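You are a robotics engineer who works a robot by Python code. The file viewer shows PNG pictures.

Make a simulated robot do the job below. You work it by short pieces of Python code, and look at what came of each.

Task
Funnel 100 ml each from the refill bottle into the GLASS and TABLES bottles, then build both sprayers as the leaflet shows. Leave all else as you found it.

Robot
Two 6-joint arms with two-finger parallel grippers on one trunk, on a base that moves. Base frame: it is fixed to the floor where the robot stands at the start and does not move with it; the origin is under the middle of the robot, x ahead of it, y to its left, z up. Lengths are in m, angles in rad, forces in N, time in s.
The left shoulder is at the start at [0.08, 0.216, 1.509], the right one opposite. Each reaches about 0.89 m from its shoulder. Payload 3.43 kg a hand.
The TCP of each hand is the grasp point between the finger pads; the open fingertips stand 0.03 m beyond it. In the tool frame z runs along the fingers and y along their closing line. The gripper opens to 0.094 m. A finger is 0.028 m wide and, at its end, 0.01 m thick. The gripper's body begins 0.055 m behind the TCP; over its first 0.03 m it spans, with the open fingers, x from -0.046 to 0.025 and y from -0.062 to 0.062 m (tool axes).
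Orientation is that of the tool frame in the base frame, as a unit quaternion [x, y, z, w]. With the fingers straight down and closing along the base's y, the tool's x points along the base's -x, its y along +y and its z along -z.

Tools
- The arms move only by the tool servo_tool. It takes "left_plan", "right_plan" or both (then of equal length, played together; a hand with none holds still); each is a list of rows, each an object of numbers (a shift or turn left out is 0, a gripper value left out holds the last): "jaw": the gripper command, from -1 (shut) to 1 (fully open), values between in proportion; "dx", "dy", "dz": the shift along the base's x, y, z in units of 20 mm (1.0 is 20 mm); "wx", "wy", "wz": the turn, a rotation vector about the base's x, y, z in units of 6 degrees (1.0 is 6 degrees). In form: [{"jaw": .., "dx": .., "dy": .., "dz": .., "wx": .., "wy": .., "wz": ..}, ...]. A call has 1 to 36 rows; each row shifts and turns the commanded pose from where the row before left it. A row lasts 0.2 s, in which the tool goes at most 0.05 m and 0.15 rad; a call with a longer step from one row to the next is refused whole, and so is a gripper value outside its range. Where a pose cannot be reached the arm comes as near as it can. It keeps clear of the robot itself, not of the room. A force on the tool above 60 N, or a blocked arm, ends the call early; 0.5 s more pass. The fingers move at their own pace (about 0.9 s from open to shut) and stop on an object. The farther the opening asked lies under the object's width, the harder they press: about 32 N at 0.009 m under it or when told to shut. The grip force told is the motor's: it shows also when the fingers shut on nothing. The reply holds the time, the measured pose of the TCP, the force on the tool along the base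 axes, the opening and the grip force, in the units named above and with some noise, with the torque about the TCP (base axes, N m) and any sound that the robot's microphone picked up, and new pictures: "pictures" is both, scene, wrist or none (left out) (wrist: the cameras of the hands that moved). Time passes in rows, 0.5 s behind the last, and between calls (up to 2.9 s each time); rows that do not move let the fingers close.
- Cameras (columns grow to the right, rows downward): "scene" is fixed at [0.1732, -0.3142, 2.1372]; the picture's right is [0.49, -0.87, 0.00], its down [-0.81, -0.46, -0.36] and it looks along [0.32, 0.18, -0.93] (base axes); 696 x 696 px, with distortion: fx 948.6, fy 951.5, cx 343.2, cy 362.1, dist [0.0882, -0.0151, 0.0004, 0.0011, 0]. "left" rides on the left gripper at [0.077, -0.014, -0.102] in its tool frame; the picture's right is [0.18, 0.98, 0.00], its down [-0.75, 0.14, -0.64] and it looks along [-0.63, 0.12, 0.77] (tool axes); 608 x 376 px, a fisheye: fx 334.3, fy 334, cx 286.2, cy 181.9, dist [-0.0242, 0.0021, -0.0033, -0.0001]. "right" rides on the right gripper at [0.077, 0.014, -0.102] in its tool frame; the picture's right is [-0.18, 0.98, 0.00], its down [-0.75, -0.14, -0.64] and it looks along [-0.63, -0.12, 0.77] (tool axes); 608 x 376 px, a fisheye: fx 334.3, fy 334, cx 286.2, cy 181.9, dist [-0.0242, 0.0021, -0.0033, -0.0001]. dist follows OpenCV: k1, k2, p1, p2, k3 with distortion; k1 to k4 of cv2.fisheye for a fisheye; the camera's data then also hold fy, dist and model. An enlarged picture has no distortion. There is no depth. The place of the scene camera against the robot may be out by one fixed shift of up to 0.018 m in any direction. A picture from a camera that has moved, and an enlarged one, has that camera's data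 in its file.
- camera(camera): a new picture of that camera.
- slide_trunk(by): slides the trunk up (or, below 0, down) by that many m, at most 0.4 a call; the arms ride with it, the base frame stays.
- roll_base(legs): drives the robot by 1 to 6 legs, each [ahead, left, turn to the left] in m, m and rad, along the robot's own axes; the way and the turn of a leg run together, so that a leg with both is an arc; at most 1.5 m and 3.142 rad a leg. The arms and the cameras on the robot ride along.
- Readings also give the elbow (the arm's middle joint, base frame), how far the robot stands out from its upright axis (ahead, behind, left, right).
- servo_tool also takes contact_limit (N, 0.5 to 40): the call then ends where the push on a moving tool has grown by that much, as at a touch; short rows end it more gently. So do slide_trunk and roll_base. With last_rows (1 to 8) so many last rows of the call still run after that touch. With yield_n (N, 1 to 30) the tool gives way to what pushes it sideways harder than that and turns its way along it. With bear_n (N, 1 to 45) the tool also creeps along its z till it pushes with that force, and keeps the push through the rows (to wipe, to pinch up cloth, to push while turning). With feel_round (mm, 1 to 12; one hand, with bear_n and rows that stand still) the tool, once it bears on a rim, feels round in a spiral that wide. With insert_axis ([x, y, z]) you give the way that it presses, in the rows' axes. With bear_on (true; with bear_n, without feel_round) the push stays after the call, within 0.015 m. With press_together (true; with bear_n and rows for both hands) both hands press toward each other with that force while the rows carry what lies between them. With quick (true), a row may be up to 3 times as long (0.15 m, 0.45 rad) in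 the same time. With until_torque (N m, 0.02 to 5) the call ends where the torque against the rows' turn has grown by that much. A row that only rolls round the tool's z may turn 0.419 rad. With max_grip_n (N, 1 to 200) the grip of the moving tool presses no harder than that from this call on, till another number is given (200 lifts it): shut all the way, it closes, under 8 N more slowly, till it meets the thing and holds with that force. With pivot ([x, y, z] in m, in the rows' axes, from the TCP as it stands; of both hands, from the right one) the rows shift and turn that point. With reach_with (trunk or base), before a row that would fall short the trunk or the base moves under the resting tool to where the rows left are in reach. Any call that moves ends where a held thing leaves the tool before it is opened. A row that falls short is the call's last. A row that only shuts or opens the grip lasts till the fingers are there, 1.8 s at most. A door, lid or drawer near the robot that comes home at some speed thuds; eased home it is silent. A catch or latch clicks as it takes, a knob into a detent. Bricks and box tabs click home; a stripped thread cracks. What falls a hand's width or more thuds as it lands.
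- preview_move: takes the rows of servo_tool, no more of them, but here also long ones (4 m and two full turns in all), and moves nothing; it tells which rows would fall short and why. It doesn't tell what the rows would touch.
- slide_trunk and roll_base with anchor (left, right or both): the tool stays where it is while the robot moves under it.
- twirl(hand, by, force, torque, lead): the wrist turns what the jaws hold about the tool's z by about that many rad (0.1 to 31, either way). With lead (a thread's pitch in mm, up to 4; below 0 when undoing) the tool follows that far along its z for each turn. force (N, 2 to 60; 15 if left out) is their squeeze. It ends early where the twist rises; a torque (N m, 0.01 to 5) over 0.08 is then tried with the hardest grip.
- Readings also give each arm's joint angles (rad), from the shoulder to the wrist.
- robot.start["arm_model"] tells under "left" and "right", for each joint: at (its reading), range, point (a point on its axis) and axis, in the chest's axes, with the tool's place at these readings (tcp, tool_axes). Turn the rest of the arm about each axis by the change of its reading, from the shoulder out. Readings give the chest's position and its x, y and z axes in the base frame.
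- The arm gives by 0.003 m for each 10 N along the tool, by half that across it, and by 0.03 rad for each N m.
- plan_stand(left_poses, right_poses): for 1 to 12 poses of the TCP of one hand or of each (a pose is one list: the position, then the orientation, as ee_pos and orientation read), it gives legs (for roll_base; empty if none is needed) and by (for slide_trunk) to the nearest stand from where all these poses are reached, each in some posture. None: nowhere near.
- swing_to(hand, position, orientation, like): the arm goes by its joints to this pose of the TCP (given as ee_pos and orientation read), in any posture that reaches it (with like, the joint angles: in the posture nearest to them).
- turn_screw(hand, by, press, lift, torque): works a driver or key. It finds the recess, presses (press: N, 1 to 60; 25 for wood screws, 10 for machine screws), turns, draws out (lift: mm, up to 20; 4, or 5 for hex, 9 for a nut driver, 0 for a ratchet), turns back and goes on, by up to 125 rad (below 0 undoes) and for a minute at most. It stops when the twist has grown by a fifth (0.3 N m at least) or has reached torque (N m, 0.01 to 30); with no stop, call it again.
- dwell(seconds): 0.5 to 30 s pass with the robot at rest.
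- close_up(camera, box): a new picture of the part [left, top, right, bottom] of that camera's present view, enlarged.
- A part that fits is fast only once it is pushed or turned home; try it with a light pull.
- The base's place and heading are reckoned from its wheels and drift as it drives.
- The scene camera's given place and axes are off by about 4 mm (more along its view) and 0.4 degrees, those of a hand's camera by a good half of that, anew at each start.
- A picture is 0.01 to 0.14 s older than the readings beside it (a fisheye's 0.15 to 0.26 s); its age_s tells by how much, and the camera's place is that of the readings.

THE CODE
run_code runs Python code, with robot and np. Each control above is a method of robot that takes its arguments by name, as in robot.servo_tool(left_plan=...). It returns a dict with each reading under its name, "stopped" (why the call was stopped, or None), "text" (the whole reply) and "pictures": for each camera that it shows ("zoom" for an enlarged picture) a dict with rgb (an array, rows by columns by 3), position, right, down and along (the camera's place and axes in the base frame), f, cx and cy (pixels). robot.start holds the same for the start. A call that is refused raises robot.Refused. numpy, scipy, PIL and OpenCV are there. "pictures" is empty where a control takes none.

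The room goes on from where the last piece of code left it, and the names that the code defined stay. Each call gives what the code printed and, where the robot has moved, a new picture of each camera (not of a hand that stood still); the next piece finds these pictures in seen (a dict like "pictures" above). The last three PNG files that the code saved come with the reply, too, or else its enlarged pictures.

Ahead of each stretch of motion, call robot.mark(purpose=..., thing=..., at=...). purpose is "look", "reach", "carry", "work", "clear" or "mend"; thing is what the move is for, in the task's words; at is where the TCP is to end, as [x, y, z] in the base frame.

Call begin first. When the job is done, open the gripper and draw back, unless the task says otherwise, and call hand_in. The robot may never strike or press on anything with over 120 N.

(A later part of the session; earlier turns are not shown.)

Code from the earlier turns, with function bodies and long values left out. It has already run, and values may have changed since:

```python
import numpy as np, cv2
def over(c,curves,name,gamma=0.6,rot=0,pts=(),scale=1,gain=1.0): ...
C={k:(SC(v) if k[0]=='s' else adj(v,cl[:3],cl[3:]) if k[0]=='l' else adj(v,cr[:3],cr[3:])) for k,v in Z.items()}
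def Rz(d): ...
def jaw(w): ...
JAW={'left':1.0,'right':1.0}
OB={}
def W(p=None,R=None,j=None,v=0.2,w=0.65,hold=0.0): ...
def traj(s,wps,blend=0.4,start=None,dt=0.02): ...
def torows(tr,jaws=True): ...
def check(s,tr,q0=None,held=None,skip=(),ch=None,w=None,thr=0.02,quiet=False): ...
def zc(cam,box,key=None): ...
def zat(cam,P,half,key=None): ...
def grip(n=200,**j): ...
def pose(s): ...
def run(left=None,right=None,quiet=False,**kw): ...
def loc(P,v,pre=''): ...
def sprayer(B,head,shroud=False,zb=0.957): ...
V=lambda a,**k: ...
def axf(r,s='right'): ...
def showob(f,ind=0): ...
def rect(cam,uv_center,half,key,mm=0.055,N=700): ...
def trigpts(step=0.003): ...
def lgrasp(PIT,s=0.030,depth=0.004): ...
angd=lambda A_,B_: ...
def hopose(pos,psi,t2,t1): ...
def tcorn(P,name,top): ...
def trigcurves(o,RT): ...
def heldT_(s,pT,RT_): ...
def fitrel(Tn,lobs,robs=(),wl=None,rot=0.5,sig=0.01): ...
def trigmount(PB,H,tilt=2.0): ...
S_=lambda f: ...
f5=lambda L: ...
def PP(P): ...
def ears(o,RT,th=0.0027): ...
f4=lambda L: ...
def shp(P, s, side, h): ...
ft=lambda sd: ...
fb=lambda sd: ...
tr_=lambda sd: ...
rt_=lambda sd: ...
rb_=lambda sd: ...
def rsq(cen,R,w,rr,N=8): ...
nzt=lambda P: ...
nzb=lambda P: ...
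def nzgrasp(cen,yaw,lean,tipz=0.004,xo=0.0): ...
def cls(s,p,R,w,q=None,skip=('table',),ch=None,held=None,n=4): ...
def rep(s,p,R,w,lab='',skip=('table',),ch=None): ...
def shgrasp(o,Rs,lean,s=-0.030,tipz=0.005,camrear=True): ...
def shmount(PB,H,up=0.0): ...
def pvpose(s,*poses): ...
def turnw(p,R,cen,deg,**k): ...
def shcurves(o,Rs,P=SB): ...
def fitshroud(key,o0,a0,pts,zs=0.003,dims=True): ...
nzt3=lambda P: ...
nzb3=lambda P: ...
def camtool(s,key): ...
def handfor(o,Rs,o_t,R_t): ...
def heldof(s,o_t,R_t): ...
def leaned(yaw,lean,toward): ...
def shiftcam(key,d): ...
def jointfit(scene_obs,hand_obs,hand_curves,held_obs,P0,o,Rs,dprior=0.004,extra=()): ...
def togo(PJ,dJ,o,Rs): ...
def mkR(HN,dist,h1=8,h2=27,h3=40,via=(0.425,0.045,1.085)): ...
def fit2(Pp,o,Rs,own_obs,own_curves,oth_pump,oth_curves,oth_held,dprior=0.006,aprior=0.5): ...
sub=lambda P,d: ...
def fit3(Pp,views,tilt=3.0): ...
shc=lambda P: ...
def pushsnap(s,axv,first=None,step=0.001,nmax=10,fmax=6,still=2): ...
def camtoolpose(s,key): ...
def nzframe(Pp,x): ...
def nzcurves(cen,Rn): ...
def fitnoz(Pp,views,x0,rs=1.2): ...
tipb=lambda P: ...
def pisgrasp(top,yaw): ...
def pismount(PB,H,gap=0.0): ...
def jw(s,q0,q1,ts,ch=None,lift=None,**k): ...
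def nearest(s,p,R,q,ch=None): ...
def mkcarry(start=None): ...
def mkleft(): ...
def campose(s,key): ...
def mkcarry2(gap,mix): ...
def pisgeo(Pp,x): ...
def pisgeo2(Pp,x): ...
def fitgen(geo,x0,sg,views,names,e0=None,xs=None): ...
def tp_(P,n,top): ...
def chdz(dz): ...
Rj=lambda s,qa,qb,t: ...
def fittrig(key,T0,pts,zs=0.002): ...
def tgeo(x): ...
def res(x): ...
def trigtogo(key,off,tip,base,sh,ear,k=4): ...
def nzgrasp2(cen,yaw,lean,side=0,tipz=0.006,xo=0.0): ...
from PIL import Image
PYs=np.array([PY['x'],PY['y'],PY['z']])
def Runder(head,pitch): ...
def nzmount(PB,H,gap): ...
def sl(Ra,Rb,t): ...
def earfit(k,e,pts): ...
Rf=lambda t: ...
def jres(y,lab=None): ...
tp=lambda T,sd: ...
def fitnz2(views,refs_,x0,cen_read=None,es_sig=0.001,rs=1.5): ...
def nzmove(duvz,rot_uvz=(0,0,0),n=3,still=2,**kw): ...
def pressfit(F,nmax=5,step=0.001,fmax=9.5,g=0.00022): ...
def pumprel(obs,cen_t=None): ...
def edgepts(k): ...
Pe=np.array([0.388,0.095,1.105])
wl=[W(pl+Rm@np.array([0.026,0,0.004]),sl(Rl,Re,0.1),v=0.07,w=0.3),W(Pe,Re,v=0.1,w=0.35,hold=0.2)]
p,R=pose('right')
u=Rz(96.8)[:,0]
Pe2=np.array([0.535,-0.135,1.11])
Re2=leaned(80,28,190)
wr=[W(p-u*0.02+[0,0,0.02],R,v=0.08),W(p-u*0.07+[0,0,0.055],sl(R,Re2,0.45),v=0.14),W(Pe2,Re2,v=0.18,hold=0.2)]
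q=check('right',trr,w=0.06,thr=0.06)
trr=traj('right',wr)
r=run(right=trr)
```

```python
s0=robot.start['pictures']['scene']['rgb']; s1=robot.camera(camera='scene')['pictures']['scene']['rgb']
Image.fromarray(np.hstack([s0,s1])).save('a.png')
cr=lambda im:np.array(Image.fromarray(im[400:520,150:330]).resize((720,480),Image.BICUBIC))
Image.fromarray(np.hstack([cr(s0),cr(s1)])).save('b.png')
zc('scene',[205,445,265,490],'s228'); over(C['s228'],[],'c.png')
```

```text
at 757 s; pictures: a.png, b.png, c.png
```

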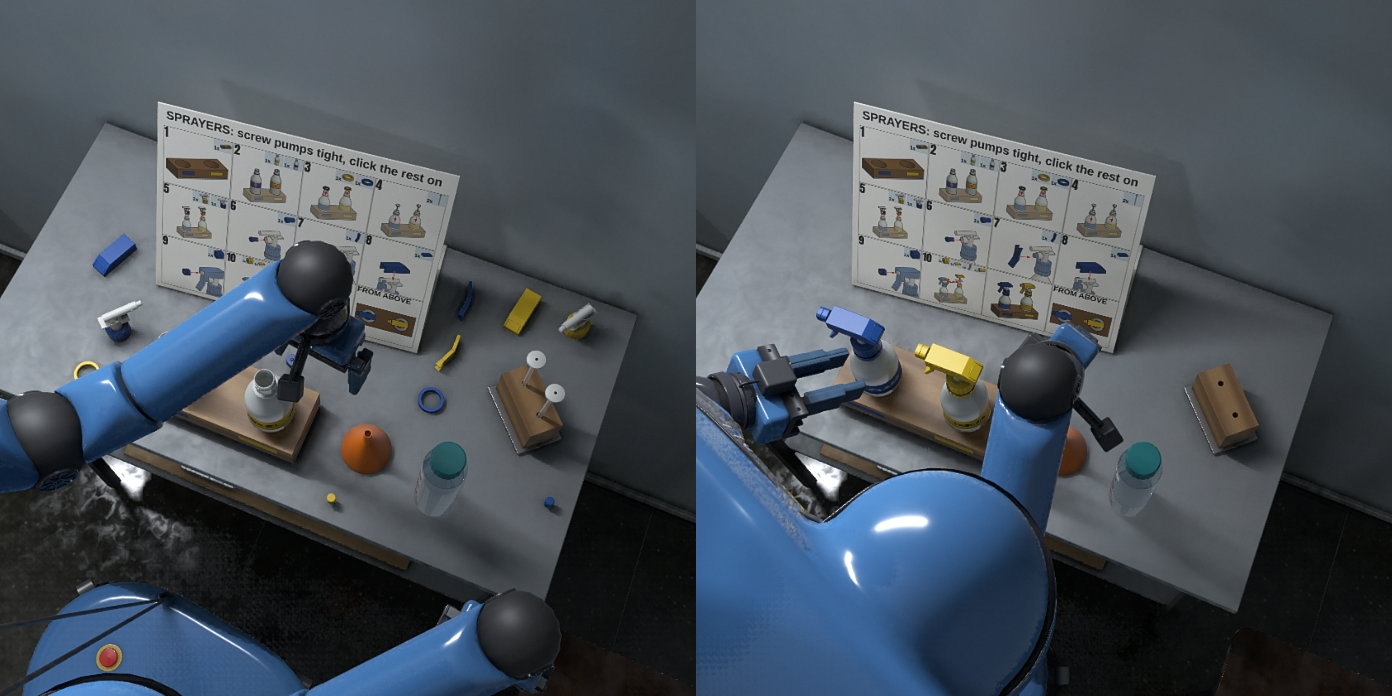

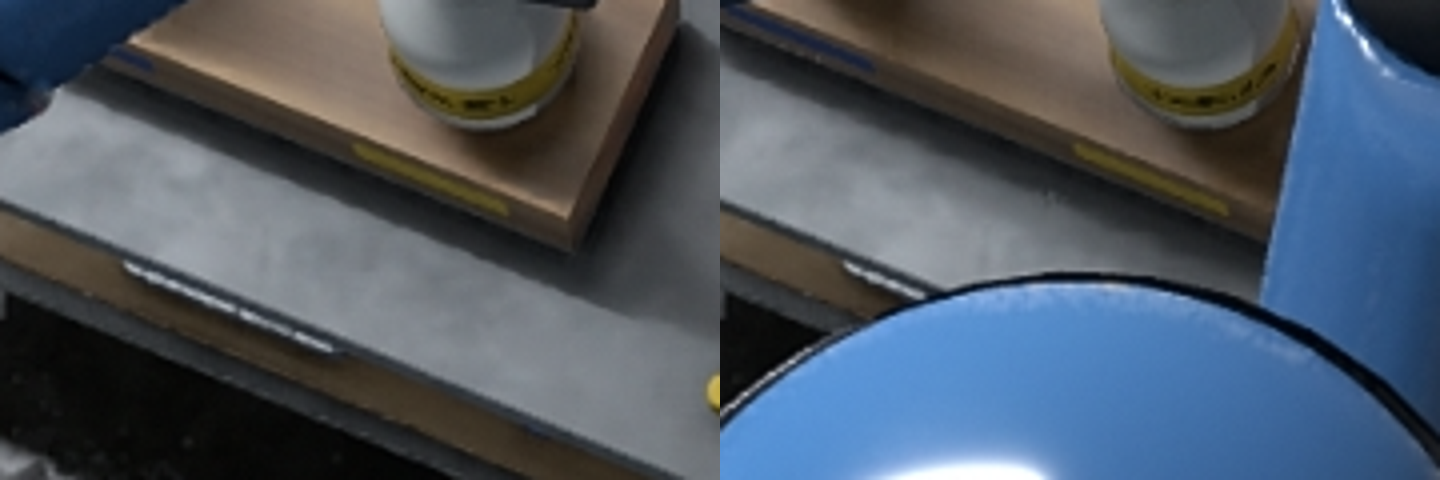

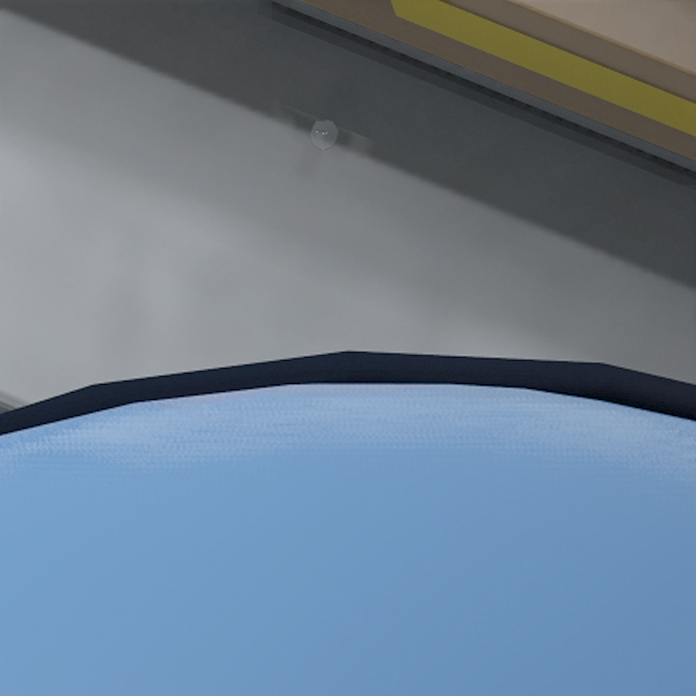

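```python
zc('scene',[370,410,560,600],'s229'); over(C['s229'],[],'a.png')
zc('scene',[120,300,310,490],'s230'); over(C['s230'],[],'b.png')
zc('right',[370,0,540,170],'r230'); over(C['r230'],[],'c.png')
```

```text
at 757 s; pictures: a.png, b.png, c.png
```

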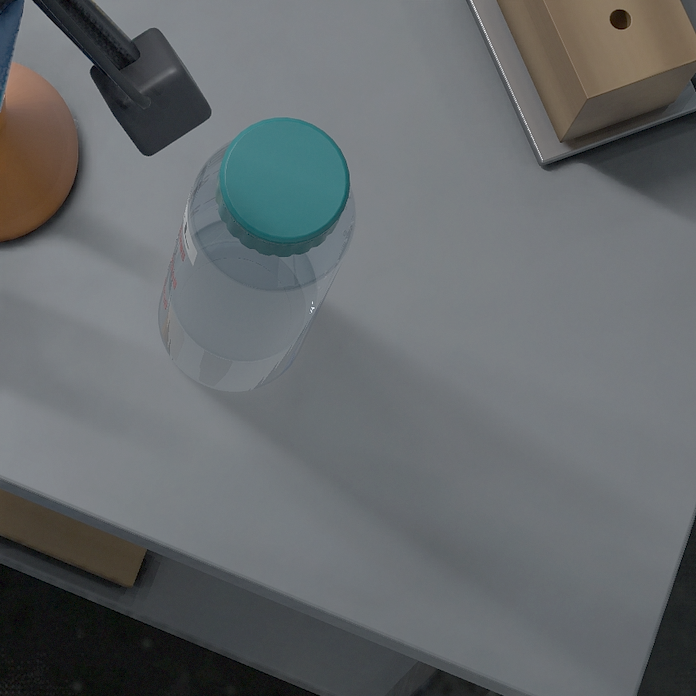

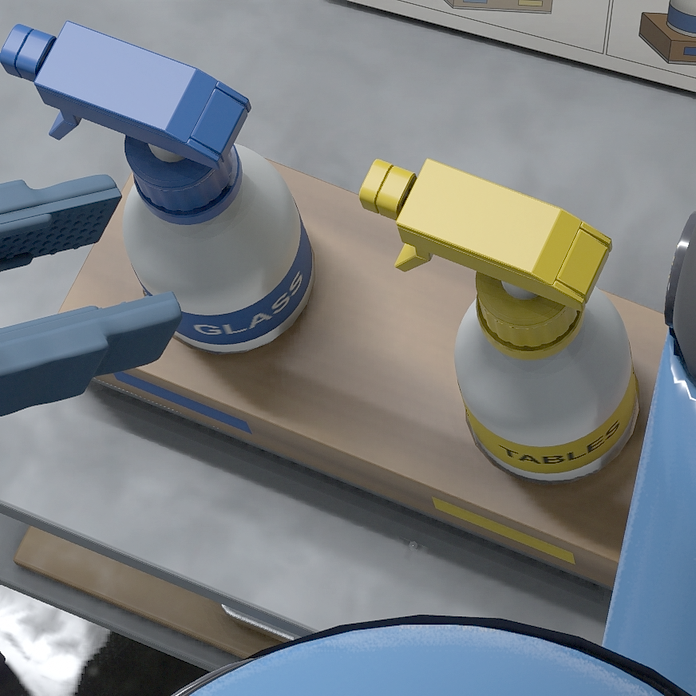

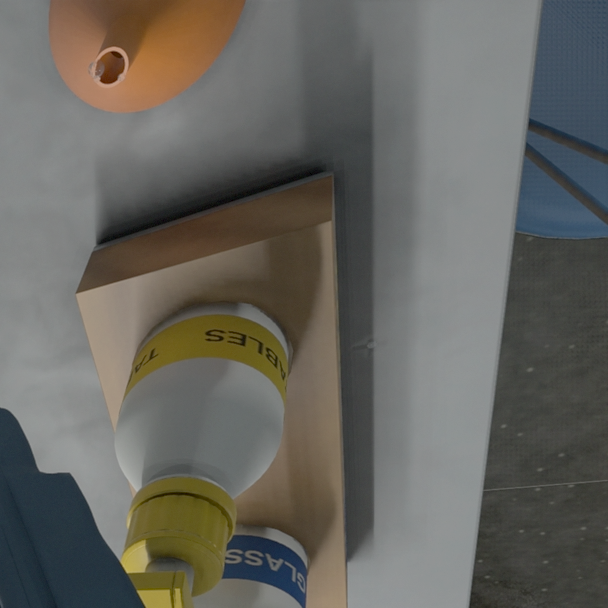

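Request:
hand_in()

```text
Handed in.
```

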